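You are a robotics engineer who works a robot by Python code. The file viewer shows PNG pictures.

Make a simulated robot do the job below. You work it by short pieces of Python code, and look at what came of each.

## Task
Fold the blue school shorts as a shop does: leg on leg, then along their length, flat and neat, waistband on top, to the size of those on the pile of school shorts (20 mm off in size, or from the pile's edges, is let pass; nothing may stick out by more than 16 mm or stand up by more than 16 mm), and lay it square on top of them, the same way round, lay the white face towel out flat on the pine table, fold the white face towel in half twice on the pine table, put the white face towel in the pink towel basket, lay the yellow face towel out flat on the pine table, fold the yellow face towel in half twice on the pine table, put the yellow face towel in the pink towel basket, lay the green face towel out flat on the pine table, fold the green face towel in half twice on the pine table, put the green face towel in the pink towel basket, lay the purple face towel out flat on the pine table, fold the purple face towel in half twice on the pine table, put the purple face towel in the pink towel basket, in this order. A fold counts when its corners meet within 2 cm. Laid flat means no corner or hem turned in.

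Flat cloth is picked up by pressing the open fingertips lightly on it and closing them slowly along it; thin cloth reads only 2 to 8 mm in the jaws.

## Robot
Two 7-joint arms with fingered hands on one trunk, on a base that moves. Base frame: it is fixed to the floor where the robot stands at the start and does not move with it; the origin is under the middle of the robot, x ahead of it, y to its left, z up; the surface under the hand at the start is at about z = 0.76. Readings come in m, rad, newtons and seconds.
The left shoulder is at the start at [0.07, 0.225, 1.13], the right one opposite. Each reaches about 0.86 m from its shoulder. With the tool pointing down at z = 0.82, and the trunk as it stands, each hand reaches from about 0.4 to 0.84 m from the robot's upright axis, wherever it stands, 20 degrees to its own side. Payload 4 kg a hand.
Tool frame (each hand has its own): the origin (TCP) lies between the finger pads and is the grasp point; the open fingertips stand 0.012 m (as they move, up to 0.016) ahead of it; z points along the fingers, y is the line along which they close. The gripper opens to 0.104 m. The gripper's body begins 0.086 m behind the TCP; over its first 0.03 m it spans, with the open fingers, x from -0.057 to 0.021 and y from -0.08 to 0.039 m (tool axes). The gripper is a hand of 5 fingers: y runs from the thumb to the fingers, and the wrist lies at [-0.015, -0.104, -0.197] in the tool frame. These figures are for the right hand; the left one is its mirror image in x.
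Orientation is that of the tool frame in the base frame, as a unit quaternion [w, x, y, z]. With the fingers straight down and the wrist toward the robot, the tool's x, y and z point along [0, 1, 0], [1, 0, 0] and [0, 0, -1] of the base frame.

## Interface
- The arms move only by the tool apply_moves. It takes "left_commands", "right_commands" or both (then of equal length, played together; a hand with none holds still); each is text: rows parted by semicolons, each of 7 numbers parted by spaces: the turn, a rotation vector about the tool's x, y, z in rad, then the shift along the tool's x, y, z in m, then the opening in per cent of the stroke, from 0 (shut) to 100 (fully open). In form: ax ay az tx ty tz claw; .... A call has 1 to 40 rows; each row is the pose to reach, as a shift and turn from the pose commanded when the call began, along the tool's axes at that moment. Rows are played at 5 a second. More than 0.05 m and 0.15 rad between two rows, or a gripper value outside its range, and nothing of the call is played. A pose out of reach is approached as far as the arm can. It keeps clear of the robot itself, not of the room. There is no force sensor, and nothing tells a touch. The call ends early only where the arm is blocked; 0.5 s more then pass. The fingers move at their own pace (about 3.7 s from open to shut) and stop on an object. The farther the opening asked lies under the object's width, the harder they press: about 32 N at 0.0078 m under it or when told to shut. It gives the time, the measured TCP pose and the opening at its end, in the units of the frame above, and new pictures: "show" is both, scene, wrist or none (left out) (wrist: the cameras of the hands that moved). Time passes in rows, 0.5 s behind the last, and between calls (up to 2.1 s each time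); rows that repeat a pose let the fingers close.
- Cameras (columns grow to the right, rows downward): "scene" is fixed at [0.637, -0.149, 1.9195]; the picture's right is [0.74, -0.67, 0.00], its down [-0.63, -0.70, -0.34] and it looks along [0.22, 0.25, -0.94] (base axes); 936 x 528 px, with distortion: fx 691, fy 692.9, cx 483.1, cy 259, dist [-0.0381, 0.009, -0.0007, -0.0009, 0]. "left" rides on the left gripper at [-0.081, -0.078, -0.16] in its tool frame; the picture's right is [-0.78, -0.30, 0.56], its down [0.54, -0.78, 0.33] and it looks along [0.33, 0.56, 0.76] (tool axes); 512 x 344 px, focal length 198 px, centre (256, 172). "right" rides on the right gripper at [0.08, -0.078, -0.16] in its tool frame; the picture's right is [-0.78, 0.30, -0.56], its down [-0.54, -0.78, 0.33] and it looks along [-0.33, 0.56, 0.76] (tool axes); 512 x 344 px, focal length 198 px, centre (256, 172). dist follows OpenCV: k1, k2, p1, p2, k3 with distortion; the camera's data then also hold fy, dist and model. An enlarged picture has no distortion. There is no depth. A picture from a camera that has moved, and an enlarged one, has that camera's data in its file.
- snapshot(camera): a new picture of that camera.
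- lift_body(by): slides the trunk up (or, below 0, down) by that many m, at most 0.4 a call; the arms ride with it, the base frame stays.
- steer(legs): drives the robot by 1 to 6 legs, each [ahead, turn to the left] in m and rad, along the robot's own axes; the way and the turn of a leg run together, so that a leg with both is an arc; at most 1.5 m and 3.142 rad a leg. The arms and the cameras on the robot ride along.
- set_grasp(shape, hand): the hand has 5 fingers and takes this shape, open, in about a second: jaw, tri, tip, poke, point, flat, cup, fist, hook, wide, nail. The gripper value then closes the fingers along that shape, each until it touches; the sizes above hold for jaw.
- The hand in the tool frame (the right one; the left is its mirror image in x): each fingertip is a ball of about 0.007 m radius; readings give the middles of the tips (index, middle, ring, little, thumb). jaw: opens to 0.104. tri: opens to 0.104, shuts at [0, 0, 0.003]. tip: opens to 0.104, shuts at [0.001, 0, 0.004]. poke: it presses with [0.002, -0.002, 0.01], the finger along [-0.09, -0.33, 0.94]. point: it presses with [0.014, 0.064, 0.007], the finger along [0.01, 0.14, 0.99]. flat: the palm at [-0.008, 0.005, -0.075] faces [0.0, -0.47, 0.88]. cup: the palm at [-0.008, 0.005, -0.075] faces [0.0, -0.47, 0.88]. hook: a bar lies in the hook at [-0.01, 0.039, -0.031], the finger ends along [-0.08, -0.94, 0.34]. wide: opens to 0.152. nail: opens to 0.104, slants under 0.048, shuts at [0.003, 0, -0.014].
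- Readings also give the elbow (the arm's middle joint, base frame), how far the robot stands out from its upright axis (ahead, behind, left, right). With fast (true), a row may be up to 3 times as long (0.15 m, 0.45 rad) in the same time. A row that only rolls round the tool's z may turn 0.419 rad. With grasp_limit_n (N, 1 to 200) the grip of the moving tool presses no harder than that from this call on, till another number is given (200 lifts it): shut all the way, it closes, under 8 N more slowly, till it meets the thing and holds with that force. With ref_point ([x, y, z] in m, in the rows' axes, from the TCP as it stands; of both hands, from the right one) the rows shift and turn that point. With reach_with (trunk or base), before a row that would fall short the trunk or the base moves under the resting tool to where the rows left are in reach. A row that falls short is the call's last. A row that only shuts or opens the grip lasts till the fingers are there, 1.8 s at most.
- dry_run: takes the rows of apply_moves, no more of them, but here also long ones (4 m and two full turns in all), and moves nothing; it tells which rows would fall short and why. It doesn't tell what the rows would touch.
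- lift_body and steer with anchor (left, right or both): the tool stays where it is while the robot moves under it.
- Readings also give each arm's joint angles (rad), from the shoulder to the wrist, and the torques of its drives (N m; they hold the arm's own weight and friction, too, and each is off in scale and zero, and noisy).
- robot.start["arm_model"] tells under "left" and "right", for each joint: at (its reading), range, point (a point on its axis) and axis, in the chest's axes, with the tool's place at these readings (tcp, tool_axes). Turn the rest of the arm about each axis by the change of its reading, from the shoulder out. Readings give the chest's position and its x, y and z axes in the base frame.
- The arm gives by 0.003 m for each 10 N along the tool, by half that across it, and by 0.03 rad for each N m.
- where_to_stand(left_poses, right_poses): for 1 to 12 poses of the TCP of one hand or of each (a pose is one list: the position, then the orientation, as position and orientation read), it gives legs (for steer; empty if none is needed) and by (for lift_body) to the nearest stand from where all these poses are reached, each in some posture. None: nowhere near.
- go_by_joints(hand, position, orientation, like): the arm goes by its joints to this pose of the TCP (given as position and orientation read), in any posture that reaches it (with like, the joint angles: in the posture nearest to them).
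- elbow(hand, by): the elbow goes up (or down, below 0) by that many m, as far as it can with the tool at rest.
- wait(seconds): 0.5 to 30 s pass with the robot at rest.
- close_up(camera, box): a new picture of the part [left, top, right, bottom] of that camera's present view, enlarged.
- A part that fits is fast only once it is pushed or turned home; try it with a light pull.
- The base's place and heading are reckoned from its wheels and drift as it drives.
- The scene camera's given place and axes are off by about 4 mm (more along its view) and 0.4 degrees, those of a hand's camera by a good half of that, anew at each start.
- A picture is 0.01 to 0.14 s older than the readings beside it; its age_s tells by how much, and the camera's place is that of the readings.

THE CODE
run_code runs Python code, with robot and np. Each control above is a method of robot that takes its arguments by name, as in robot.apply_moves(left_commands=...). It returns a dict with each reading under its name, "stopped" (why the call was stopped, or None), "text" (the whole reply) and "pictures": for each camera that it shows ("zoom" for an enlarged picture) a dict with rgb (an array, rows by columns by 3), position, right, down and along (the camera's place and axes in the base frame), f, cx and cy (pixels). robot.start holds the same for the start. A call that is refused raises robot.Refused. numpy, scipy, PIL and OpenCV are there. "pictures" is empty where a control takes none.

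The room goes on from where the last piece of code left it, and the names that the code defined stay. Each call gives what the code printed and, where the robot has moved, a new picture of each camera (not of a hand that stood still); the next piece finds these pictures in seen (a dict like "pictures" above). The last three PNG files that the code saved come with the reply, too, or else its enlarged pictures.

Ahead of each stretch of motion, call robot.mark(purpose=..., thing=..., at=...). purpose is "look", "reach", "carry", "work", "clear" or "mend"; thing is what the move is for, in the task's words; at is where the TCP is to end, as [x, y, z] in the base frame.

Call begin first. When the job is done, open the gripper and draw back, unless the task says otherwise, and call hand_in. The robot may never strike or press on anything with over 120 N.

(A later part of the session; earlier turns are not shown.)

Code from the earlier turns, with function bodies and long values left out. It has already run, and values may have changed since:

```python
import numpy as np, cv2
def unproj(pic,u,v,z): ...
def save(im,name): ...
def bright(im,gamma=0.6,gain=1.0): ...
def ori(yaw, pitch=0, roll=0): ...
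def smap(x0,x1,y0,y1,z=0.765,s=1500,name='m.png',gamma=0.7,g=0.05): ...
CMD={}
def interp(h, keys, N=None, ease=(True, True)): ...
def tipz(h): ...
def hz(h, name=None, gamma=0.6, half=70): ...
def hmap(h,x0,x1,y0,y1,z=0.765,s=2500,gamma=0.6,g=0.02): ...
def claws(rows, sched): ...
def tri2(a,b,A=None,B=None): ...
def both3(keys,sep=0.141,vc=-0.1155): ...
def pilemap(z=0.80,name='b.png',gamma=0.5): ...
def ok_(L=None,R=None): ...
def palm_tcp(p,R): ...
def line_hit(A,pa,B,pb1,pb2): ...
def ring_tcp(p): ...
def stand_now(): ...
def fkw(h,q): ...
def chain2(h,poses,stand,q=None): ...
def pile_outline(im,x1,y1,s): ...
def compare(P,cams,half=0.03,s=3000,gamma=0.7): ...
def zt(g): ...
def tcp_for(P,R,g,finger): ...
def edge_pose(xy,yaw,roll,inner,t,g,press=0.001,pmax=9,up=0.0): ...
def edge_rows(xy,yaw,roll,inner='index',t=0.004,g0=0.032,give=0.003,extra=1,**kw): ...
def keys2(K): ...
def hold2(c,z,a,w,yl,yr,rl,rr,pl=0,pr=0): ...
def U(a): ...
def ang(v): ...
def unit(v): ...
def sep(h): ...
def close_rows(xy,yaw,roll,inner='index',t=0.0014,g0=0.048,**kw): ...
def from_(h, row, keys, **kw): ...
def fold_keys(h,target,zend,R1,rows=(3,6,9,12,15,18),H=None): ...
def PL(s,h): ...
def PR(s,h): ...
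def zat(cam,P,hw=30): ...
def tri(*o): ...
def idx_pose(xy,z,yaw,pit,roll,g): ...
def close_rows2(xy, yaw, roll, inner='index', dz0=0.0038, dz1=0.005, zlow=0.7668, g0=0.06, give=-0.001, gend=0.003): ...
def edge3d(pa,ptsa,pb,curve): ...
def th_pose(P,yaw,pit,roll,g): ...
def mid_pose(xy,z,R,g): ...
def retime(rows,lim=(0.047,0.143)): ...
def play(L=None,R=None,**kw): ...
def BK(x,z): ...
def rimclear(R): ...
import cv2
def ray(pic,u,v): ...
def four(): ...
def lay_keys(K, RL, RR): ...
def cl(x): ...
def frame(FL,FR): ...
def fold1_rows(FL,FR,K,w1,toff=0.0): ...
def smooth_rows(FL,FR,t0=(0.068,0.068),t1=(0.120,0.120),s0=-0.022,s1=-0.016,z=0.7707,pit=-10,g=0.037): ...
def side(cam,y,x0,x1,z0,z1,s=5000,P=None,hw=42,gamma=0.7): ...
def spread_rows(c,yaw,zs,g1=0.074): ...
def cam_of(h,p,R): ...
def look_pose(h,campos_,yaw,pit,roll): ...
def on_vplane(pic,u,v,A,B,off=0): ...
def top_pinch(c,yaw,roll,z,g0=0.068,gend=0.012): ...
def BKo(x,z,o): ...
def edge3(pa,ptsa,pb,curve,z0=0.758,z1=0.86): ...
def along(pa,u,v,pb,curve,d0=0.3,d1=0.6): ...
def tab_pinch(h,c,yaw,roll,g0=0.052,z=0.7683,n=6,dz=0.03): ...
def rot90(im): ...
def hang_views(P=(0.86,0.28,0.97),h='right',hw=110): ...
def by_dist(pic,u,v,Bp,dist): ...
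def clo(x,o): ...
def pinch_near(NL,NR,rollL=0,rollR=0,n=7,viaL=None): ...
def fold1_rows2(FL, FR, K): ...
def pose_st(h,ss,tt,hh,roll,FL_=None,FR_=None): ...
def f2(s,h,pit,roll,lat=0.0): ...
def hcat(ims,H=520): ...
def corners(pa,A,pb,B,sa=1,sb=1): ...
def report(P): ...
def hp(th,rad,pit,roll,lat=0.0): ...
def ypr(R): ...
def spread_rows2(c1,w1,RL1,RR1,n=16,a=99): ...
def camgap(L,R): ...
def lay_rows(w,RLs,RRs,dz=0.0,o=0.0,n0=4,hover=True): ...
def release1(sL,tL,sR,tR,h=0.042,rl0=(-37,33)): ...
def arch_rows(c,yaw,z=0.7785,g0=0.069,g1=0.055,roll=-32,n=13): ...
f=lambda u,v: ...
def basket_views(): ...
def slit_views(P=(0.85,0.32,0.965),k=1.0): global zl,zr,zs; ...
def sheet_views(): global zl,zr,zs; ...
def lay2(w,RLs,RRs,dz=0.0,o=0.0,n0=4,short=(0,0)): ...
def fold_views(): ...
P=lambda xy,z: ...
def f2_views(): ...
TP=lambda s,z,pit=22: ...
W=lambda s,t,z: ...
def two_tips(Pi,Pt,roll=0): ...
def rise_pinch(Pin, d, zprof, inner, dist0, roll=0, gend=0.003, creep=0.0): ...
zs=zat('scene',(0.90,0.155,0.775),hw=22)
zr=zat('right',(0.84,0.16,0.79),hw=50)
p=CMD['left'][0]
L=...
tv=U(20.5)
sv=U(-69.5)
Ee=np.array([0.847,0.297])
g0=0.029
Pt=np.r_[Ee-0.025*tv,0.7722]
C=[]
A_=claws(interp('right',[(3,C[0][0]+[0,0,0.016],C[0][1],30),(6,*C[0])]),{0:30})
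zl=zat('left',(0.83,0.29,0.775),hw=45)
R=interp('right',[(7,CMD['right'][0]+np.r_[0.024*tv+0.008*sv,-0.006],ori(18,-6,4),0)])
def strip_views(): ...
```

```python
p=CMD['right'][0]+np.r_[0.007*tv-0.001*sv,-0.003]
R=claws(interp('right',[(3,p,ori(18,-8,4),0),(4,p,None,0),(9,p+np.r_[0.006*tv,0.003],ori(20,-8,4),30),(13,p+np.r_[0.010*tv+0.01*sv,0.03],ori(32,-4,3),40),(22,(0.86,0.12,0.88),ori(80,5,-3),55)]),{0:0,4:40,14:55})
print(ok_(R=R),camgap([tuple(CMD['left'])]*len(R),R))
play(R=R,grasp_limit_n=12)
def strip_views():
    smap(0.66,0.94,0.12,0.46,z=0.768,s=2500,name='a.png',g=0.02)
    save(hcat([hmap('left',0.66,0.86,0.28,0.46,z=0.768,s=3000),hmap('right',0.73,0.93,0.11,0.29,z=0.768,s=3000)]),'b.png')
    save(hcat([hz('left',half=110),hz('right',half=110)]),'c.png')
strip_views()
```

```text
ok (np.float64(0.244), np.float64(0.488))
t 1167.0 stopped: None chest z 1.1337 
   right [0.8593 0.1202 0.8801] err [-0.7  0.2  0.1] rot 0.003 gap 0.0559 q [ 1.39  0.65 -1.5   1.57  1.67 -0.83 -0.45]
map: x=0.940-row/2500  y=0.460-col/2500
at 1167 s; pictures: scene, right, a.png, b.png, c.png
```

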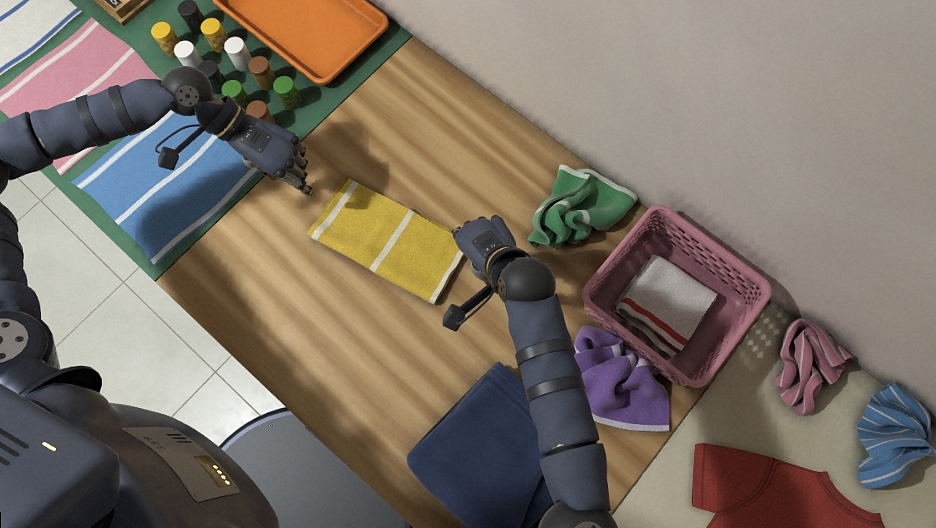

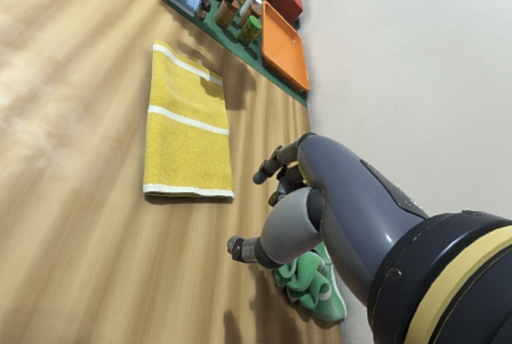

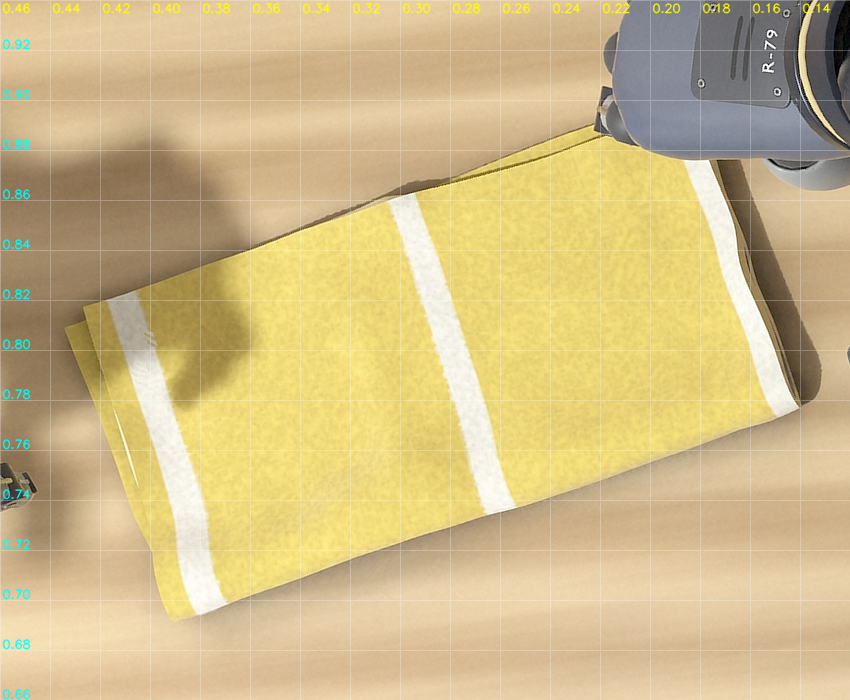

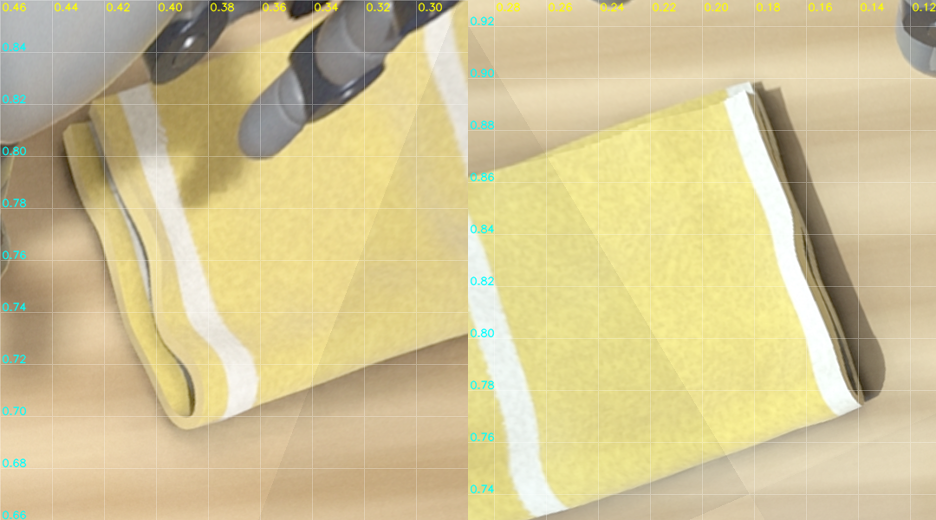

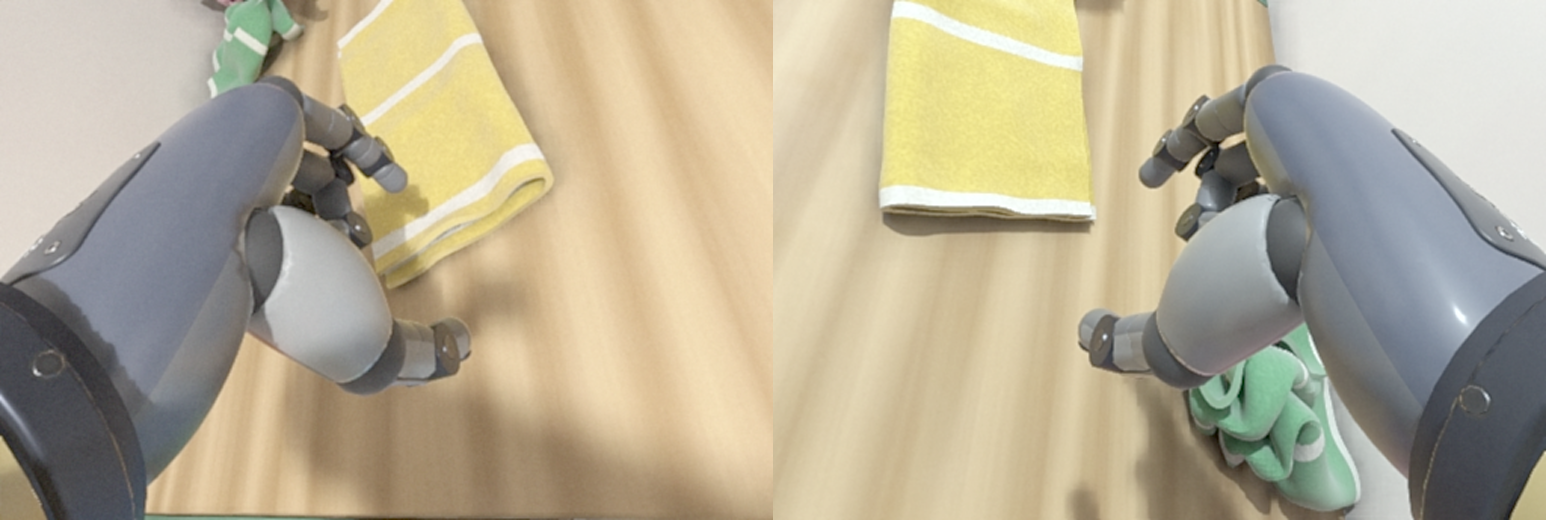

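```python
a2=-70.6; E0=np.array([0.751,0.4125]); E1=np.array([0.839,0.1625])
C=close_rows2(E0+0.060*U(a2),a2,3)
robot.mark(purpose='reach',thing='yellow face towel',at=C[-1][0].round(3).tolist())
A_=interp('left',[(5,C[0][0]+[0,0,0.018],C[0][1],58),(8,C[0][0],C[0][1],58)])
L=A_+C[1:]+from_('left',C[-1],[(4,C[-1][0]+np.r_[0.008*U(a2),0.03],None,0)])
R=interp('right',[(12,(0.86,-0.04,0.92),ori(100,12,-3),66)])
print(ok_(L=L,R=R),camgap(L,R+[R[-1]]*(len(L)-len(R))))
play(L=L,R=R,grasp_limit_n=12)
print(sep('left'))
smap(0.66,0.94,0.12,0.46,z=0.768,s=2500,name='a.png',g=0.02)
save(hz('left',half=100),'b.png')
```

```text
ok (np.float64(0.478), np.float64(0.629))
t 1172.3 stopped: None chest z 1.1334 
   left [0.7698 0.3573 0.8041] err [-0.4 -0.3 -0.2] rot 0.003 gap 0.0000 q [ 0.96  0.96 -1.21  1.58  2.03 -0.87 -1.2 ]
   right [ 0.8592 -0.0399  0.9201] err [-0.8  0.1  0.1] rot 0.002 gap 0.0661 q [ 1.28  0.93 -1.24  1.41  2.17 -1.26 -1.27]
0.016610237806846718
map: x=0.940-row/2500  y=0.460-col/2500
at 1172 s; pictures: scene, right, left, a.png, b.png
```

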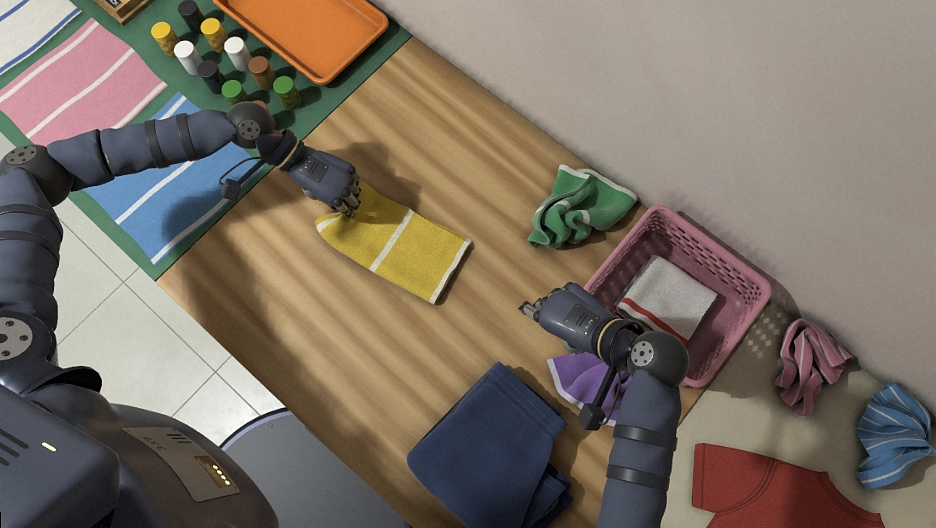

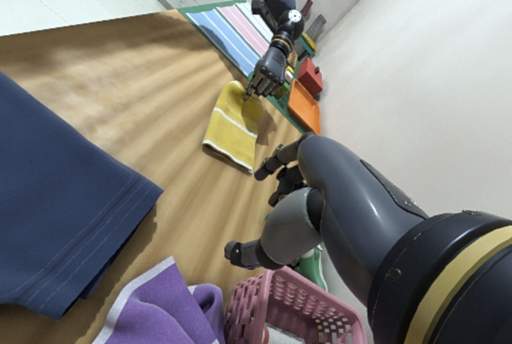

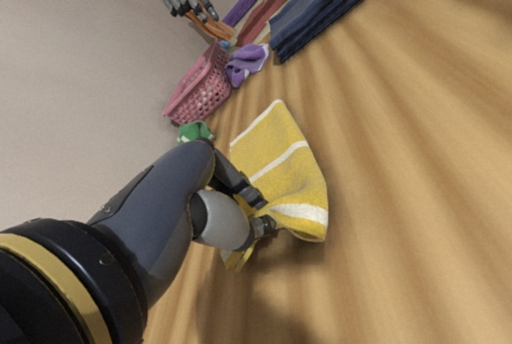

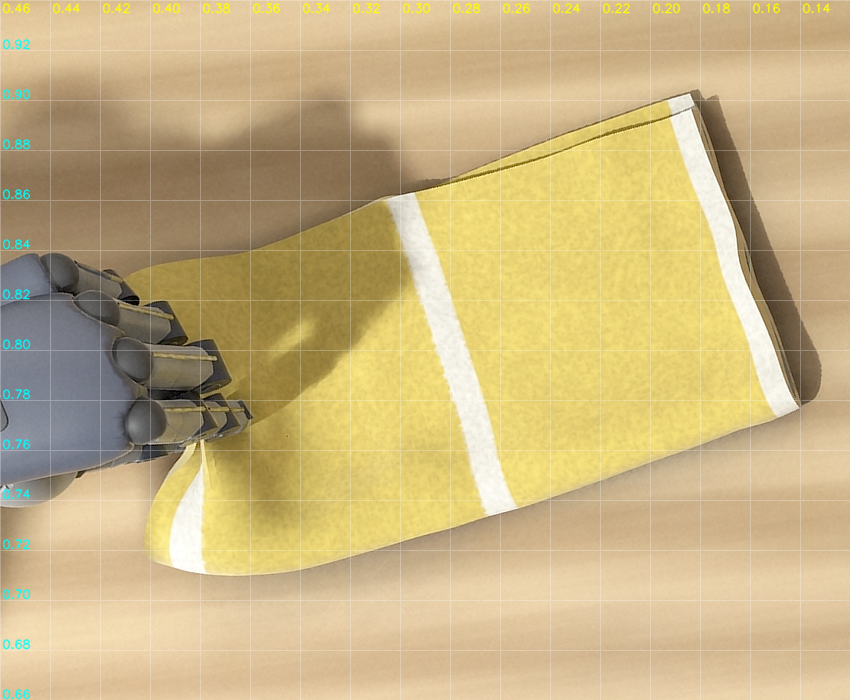

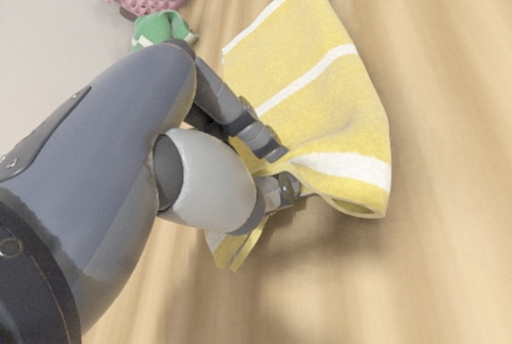

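```python
robot.mark(purpose='work',thing='yellow face towel',at=f2(-0.055,0.047,-40,16)[0].round(3).tolist())
L=interp('left',[(3,*f2(-0.178,0.068,-4,8,0.001),0),(7,*f2(-0.134,0.096,-16,12,0.002),0),(10,*f2(-0.108,0.078,-28,15,0.002),0),(13,*f2(-0.088,0.057,-37,16,0.002),0),(17,*f2(-0.064,0.047,-43,16,0.002),0)])
print(ok_(L=L),camgap(L,[tuple(CMD['right'])]*len(L)))
play(L=L,grasp_limit_n=12)
print(sep('left'))
def f2_views():
    smap(0.70,0.94,0.10,0.36,z=0.772,s=3000,name='a.png',g=0.02)
    save(hcat([hmap('left',0.70,0.92,0.11,0.33,z=0.770,s=2800),hmap('right',0.70,0.92,0.11,0.33,z=0.770,s=2800)]),'b.png')
    zr=zat('right',(0.83,0.20,0.78),hw=60); save(hcat([hz('left',half=100),bright(zr['rgb'],0.7)]),'c.png')
f2_views()
```

```text
ok (np.float64(0.322), np.float64(0.322))
t 1176.1 stopped: None chest z 1.1327 
   left [0.8192 0.2239 0.8113] err [-0.4  0.4 -0.7] rot 0.005 gap 0.0000 q [ 1.41  0.17 -1.69  1.35  1.15 -1.45 -0.12]
0.016871573726241425
map: x=0.940-row/3000  y=0.360-col/3000
at 1176 s; pictures: scene, left, a.png, b.png, c.png
```

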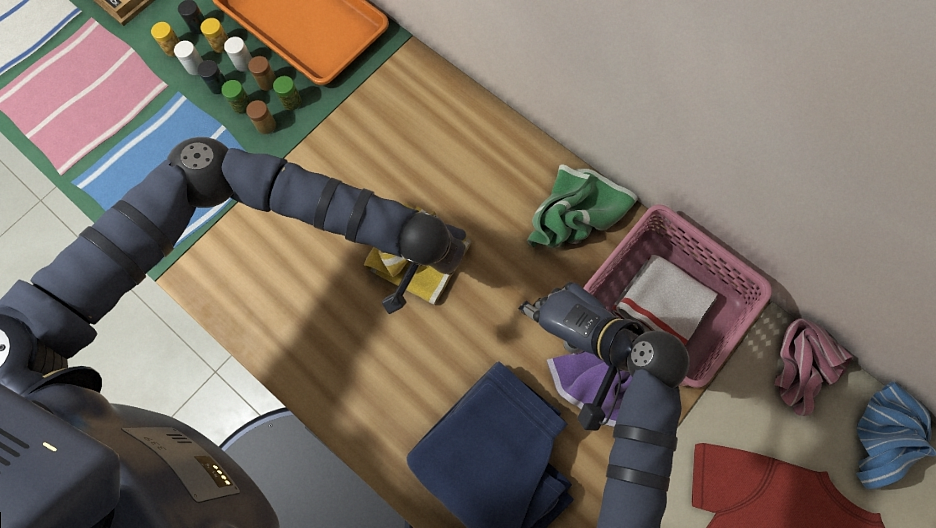

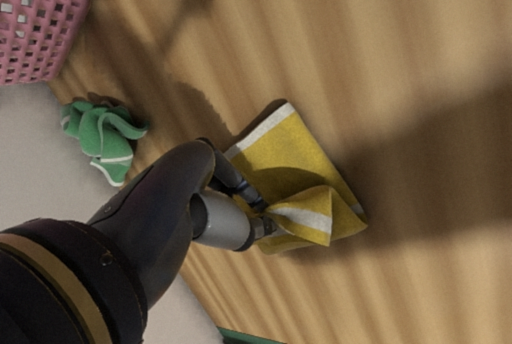

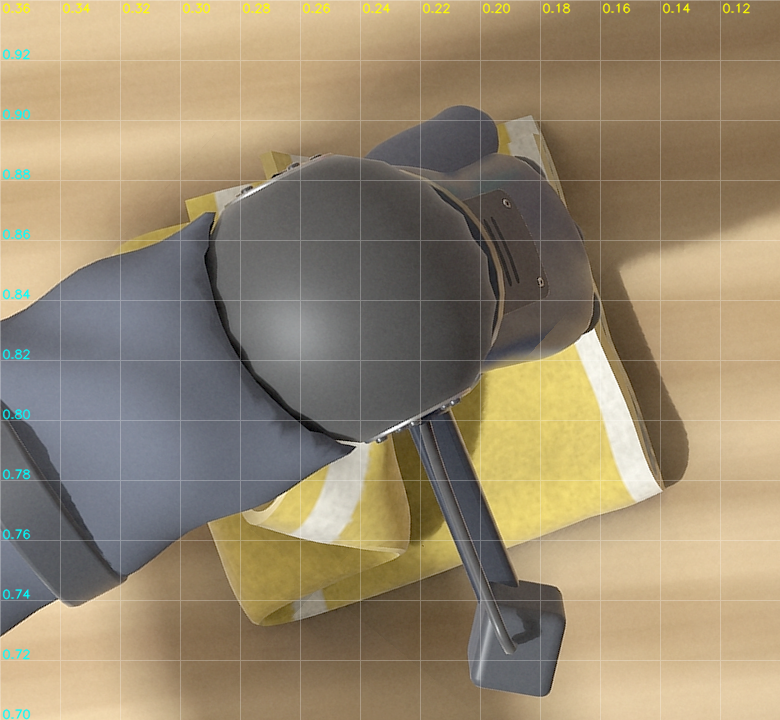

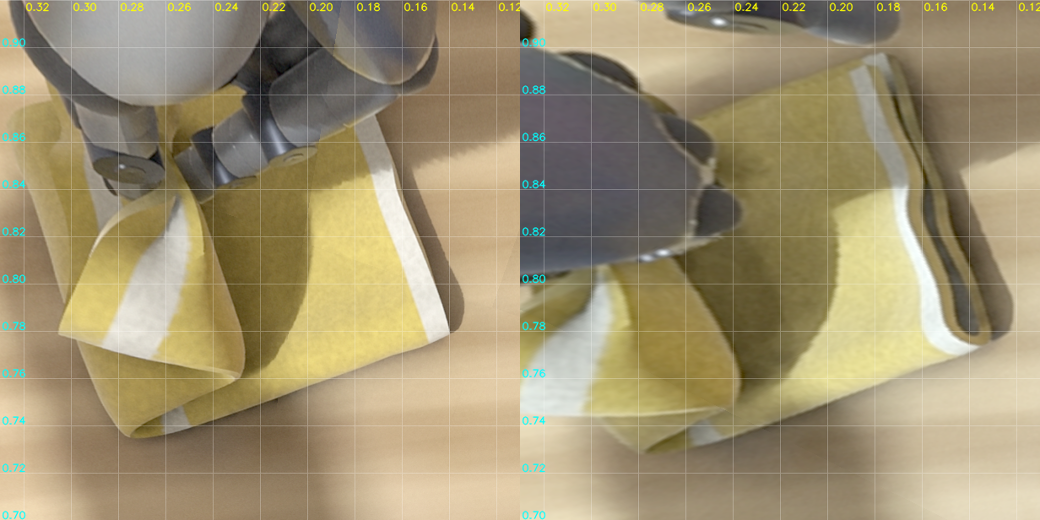

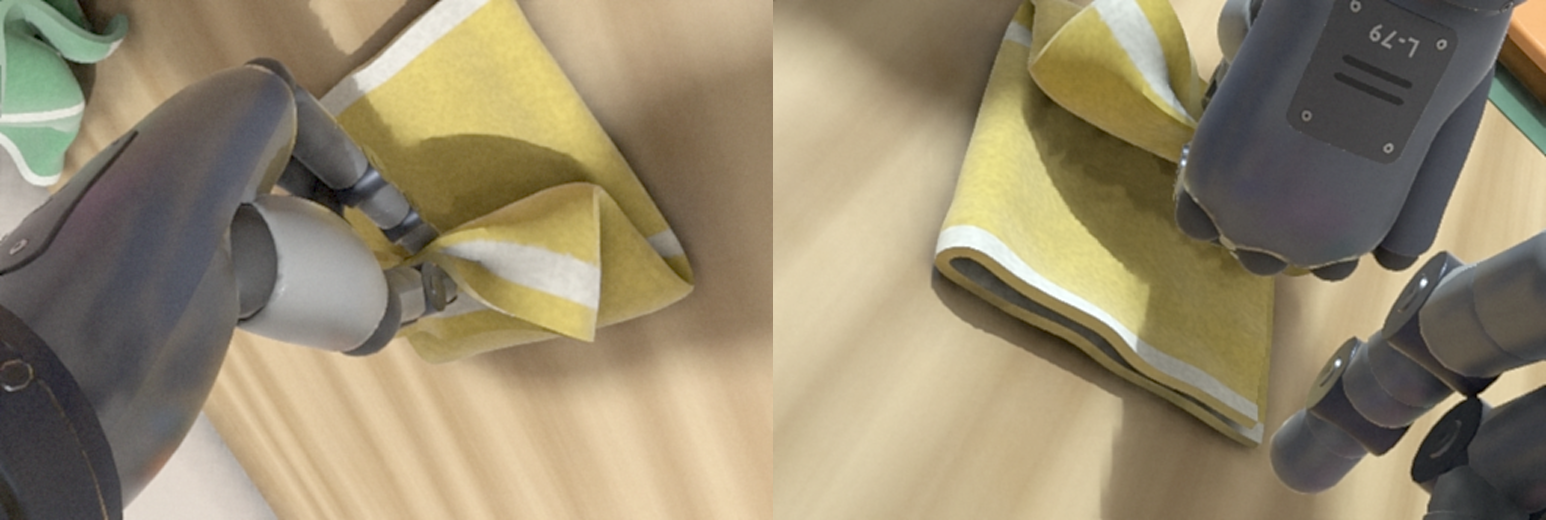

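```python
L=interp('left',[(5,*f2(-0.040,0.046,-43,16,0.002),0)])
play(L=L,grasp_limit_n=12)
f2_views()
```

```text
t 1177.5 stopped: None chest z 1.1327 
   left [0.8271 0.2007 0.8099] err [-0.5 -0.2 -1.1] rot 0.005 gap 0.0000 q [ 1.4   0.09 -1.68  1.27  1.15 -1.46 -0.13]
map: x=0.940-row/3000  y=0.360-col/3000
at 1178 s; pictures: scene, left, a.png, b.png, c.png
```

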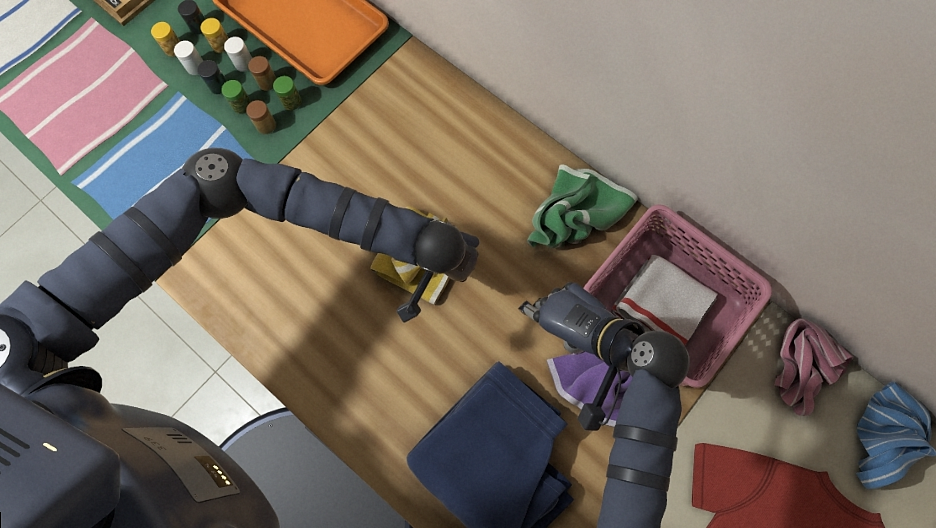

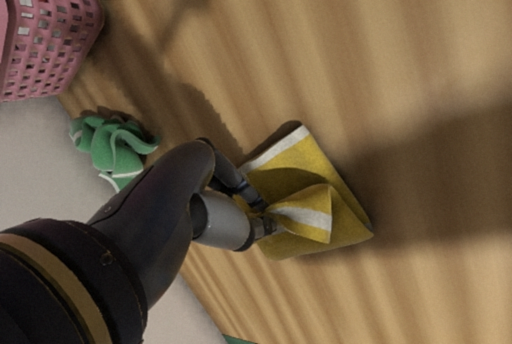

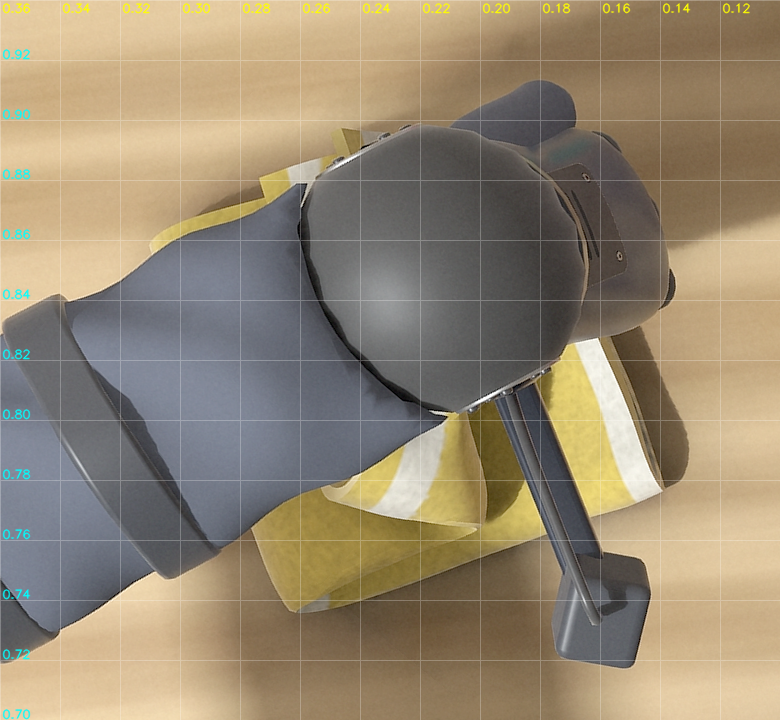

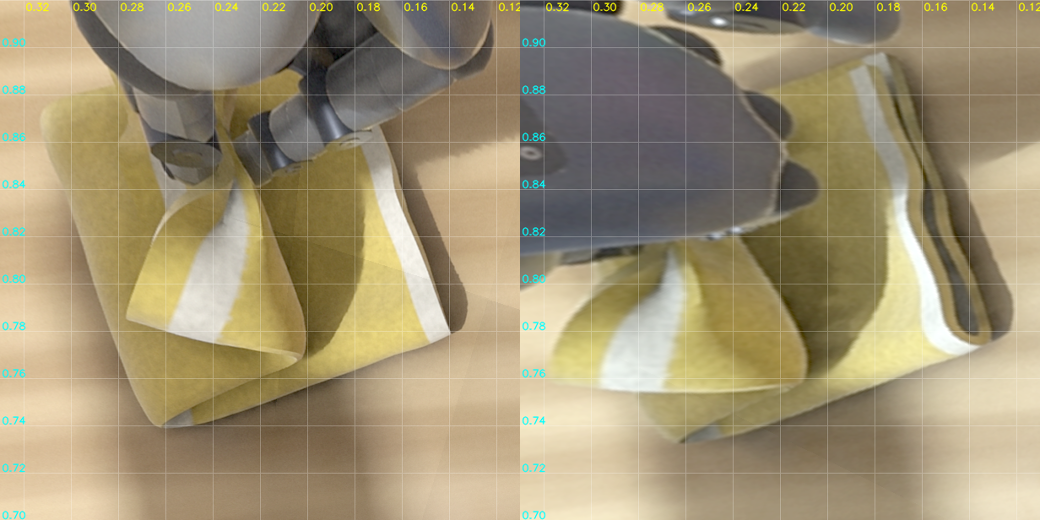

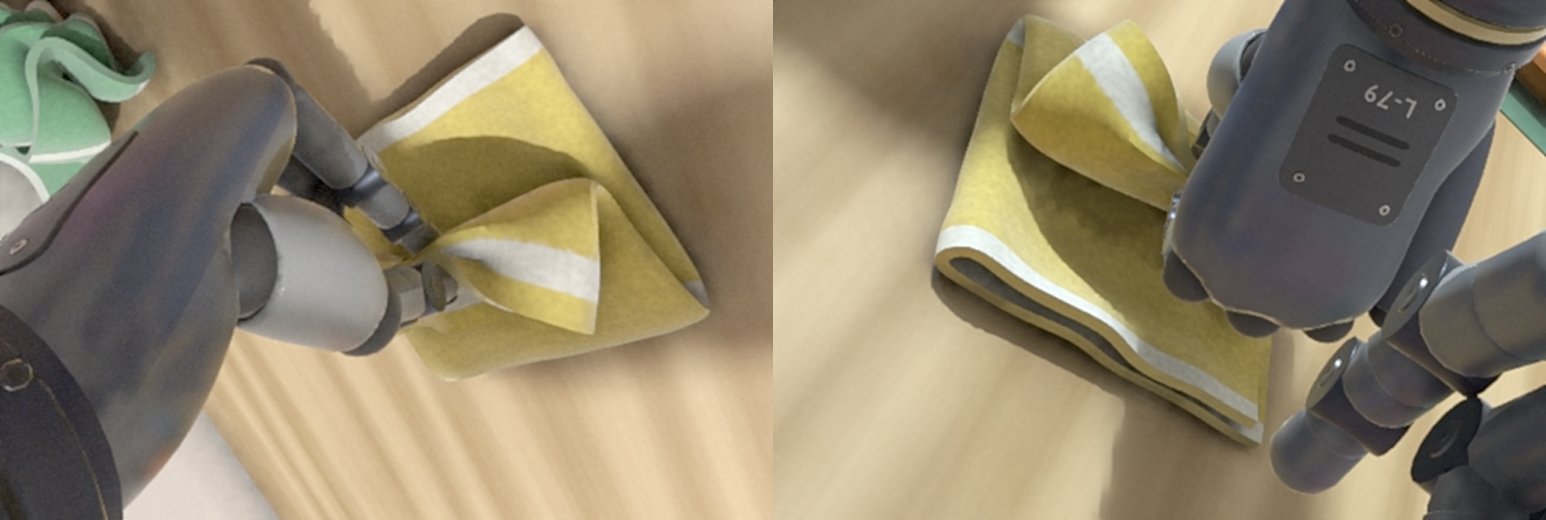

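```python
robot.mark(purpose='clear',thing='yellow face towel',at=[0.80,0.32,0.90])
T=tipz('left'); Pt=T[4].copy(); sv=np.r_[U(a2),0]
L=[]
for i in range(1,11):
    g=min(0.062,0.003+0.029*(0.2*i+0.05)); f=min(1,i/9)
    L.append((*th_pose(Pt+sv*0.006*f,a2,-43+50*f,16-8*f,g),60))
L+=from_('left',L[-1],[(4,*th_pose(Pt+sv*0.024+[0,0,0.007],a2,13,8,0.062),60),(8,*th_pose(Pt+sv*0.026+[0,0,0.05],a2,13,8,0.062),60),(15,(0.79,0.32,0.90),ori(-62,5,8),60)])
print(ok_(L=L),camgap(L,[tuple(CMD['right'])]*len(L)))
play(L=L,grasp_limit_n=12)
f2_views()
```

```text
left tips [[0.8261, 0.2012, 0.805], [0.8365, 0.1645, 0.8556], [0.8507, 0.1653, 0.8652], [0.8212, 0.2124, 0.8166]]
ok (np.float64(0.312), np.float64(0.534))
t 1183.1 stopped: None chest z 1.1332 
   left [0.7892 0.3197 0.8996] err [-0.8 -0.3 -0.4] rot 0.004 gap 0.0635 q [ 1.23  0.93 -1.26  1.82  1.58 -0.92 -0.5 ]
map: x=0.940-row/3000  y=0.360-col/3000
at 1183 s; pictures: scene, left, a.png, b.png, c.png
```

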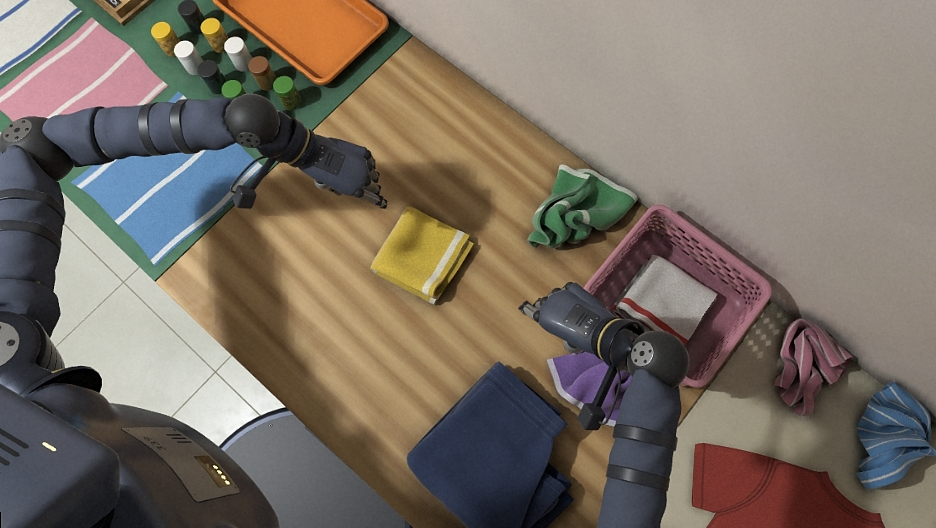

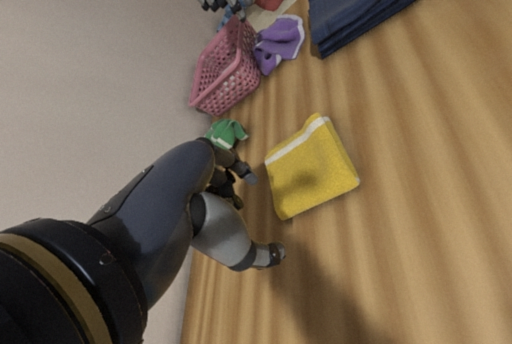

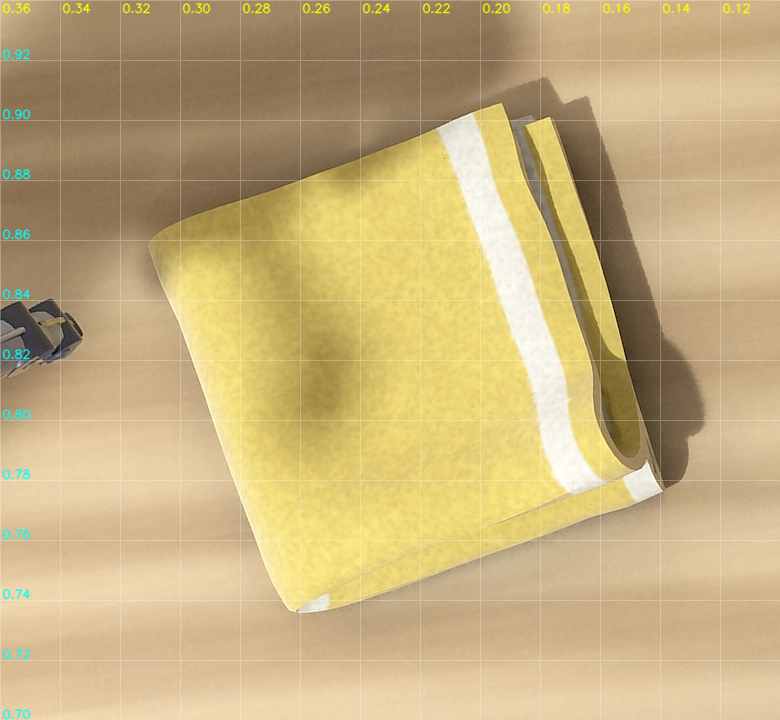

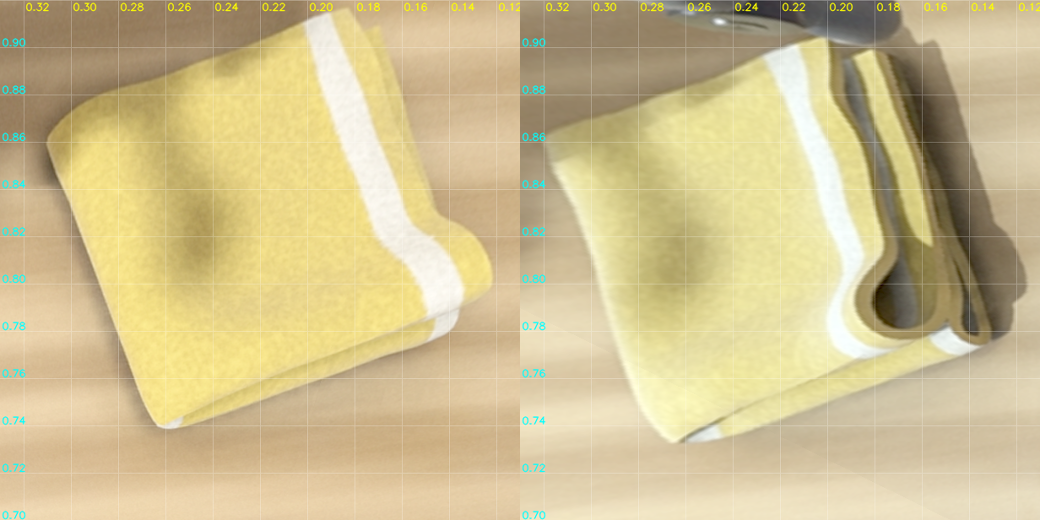

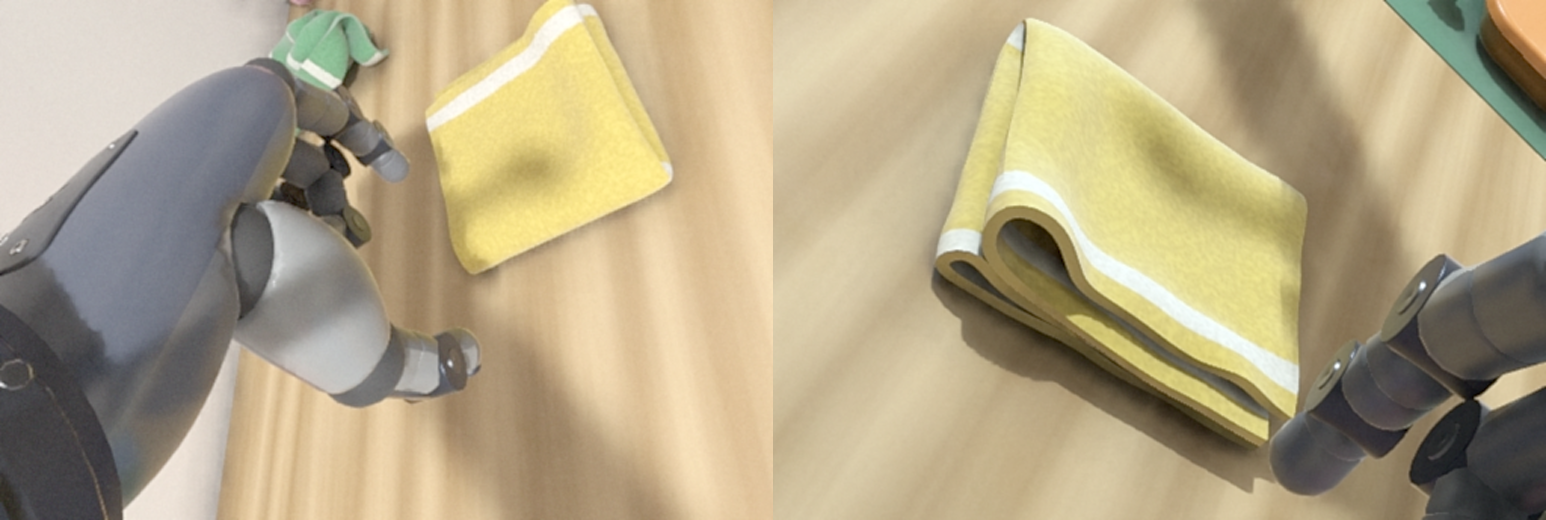

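```python
def corner_views(P):
    global zs,zr,zl
    zs=zat('scene',P,hw=22); zr=zat('right',P,hw=42); zl=zat('left',P,hw=42)
    save(bright(zs['rgb'],0.6),'a.png'); save(cv2.resize(bright(zr['rgb'],0.7),None,fx=2,fy=2,interpolation=cv2.INTER_CUBIC),'b.png'); save(cv2.resize(bright(zl['rgb'],0.7),None,fx=2,fy=2,interpolation=cv2.INTER_CUBIC),'c.png')
corner_views((0.895,0.185,0.775))
```

```text
at 1183 s; pictures: a.png, b.png, c.png
```

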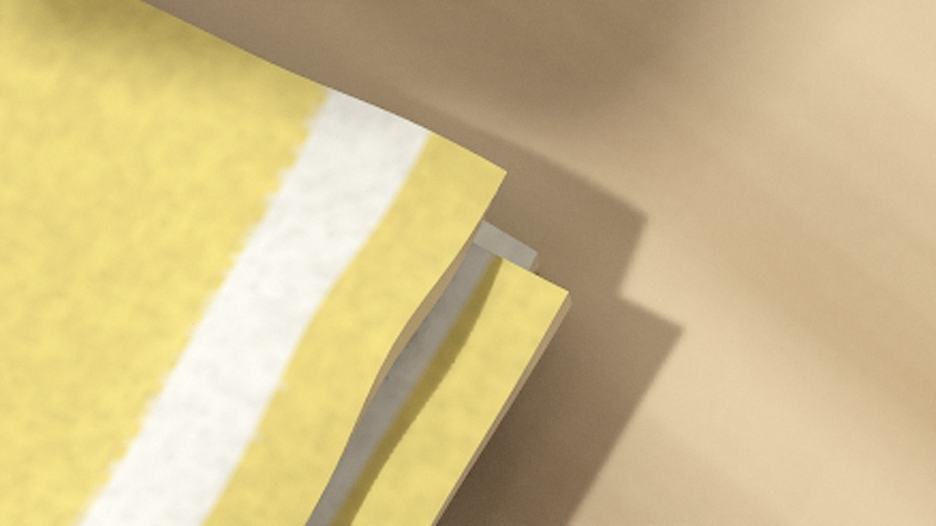

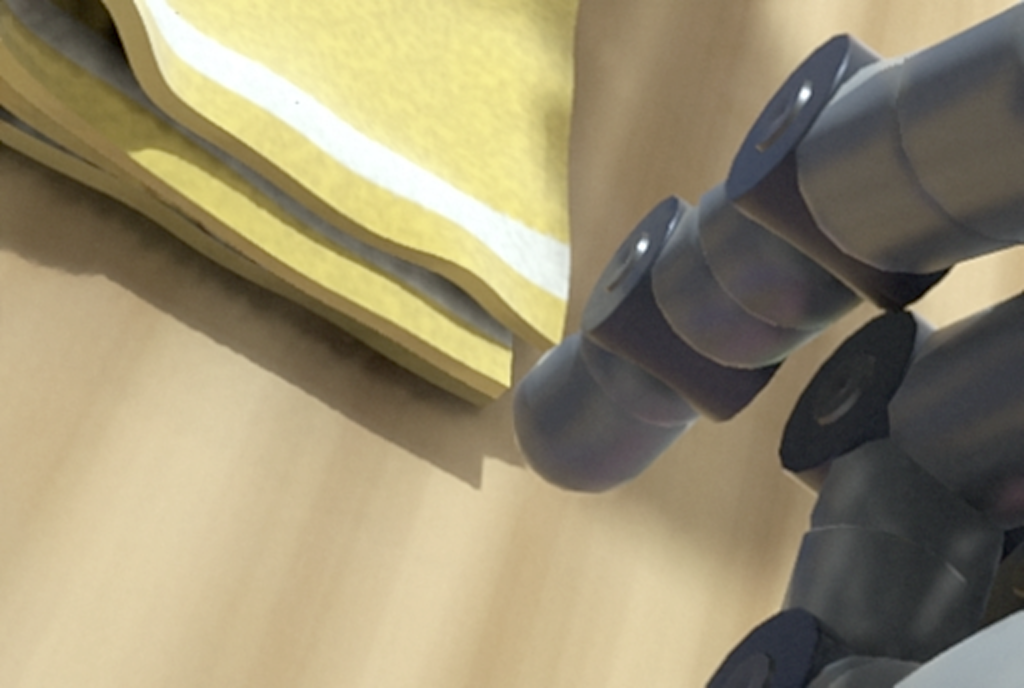

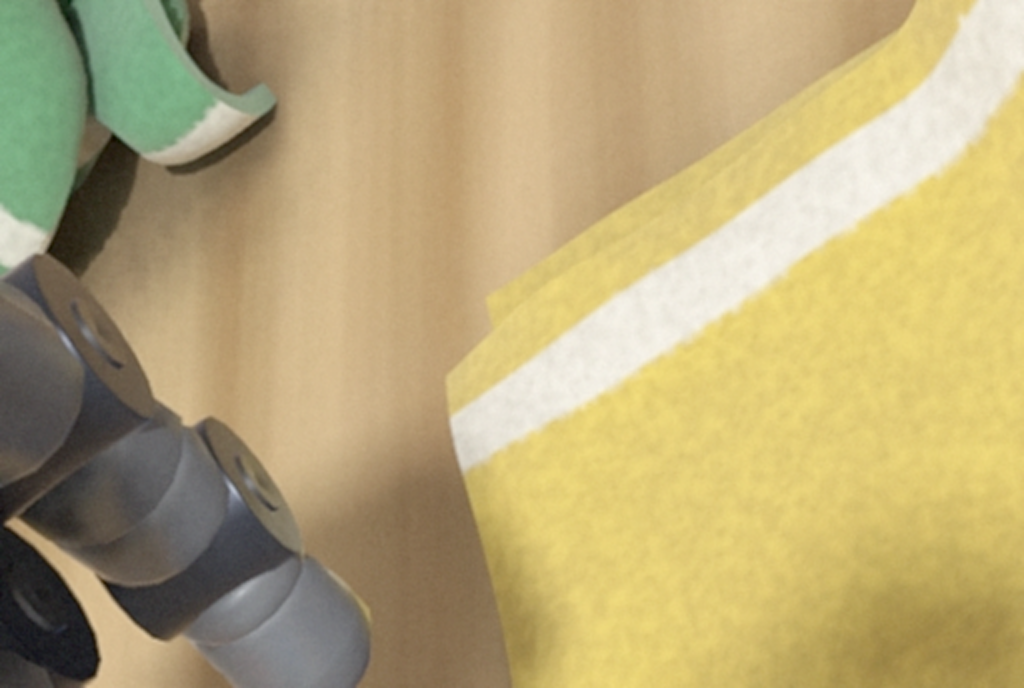

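```python
C4=tri((zs,507,172),(zr,281,172),(zl,222,190)); C3=tri((zs,569,292),(zr,256,194),(zl,243,148)); print(C4,C3)
P={1:unproj(zs,537,254,0.7655),2:np.array([0.897,0.181,0.7695]),3:C3[0],4:C4[0]}
print(P)
def spread_(P):
    for a in P:
        for b in P:
            if a<b: d=P[a]-P[b]; print(a,b,'planar %.1f  3D %.1f'%(np.linalg.norm(d[:2])*1e3,np.linalg.norm(d)*1e3))
spread_(P)
```

```text
(array([0.9034, 0.1904, 0.7805]), np.float64(0.002377190335115199)) (array([0.8996, 0.175 , 0.7769]), np.float64(0.0022406263613239745))
{1: array([0.903 , 0.1845, 0.7655]), 2: array([0.897 , 0.181 , 0.7695]), 3: array([0.8996, 0.175 , 0.7769]), 4: array([0.9034, 0.1904, 0.7805])}
1 2 planar 6.9  3D 8.0
1 3 planar 10.1  3D 15.2
1 4 planar 5.9  3D 16.1
2 3 planar 6.6  3D 9.9
2 4 planar 11.4  3D 15.8
3 4 planar 15.8  3D 16.2
at 1183 s; pictures: none, as the robot has not moved
```

```python
yw=109.0; Ee=np.array([0.8385,0.1625])
C=close_rows2(Ee+0.068*U(yw),yw,-2,inner='index',dz0=0.0118,dz1=0.0102,zlow=0.7668,g0=0.071,gend=0.008)
robot.mark(purpose='reach',thing='yellow face towel',at=C[-1][0].round(3).tolist())
A_=interp('right',[(8,C[0][0]+[0,0,0.03],C[0][1],68),(12,C[0][0],C[0][1],68)])
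R=A_+C[1:]+from_('right',C[-1],[(2,None,None,0),(7,C[-1][0]+np.r_[0.008*U(yw),0.032],None,0)])
L=interp('left',[(8,(0.79,0.385,0.90),ori(-60,5,8),60)])
print(ok_(L=L,R=R),camgap(L+[L[-1]]*(len(R)-len(L)),R))
play(L=L,R=R,grasp_limit_n=18)
print(sep('right'))
save(cv2.resize(hz('right',half=90),None,fx=2,fy=2,interpolation=cv2.INTER_CUBIC),'a.png')
zl=zat('left',(0.83,0.22,0.79),hw=60); save(cv2.resize(bright(zl['rgb'],0.6),None,fx=2,fy=2,interpolation=cv2.INTER_CUBIC),'b.png')
smap(0.70,0.94,0.10,0.36,z=0.78,s=3000,name='c.png',g=0.02)
```

```text
ok (np.float64(0.382), np.float64(0.39))
t 1190.0 stopped: None chest z 1.1338 
   left [0.7897 0.3852 0.8994] err [-0.3  0.2 -0.6] rot 0.005 gap 0.0635 q [ 1.19  1.03 -1.21  1.75  1.7  -0.95 -0.67]
   right [0.8172 0.223  0.8089] err [-0.6  0.2  0.3] rot 0.006 gap 0.0040 q [ 1.07  0.34 -1.28  1.11  2.15 -1.02 -1.42]
0.02464731222669117
map: x=0.940-row/3000  y=0.360-col/3000
at 1190 s; pictures: scene, right, left, a.png, b.png, c.png
```

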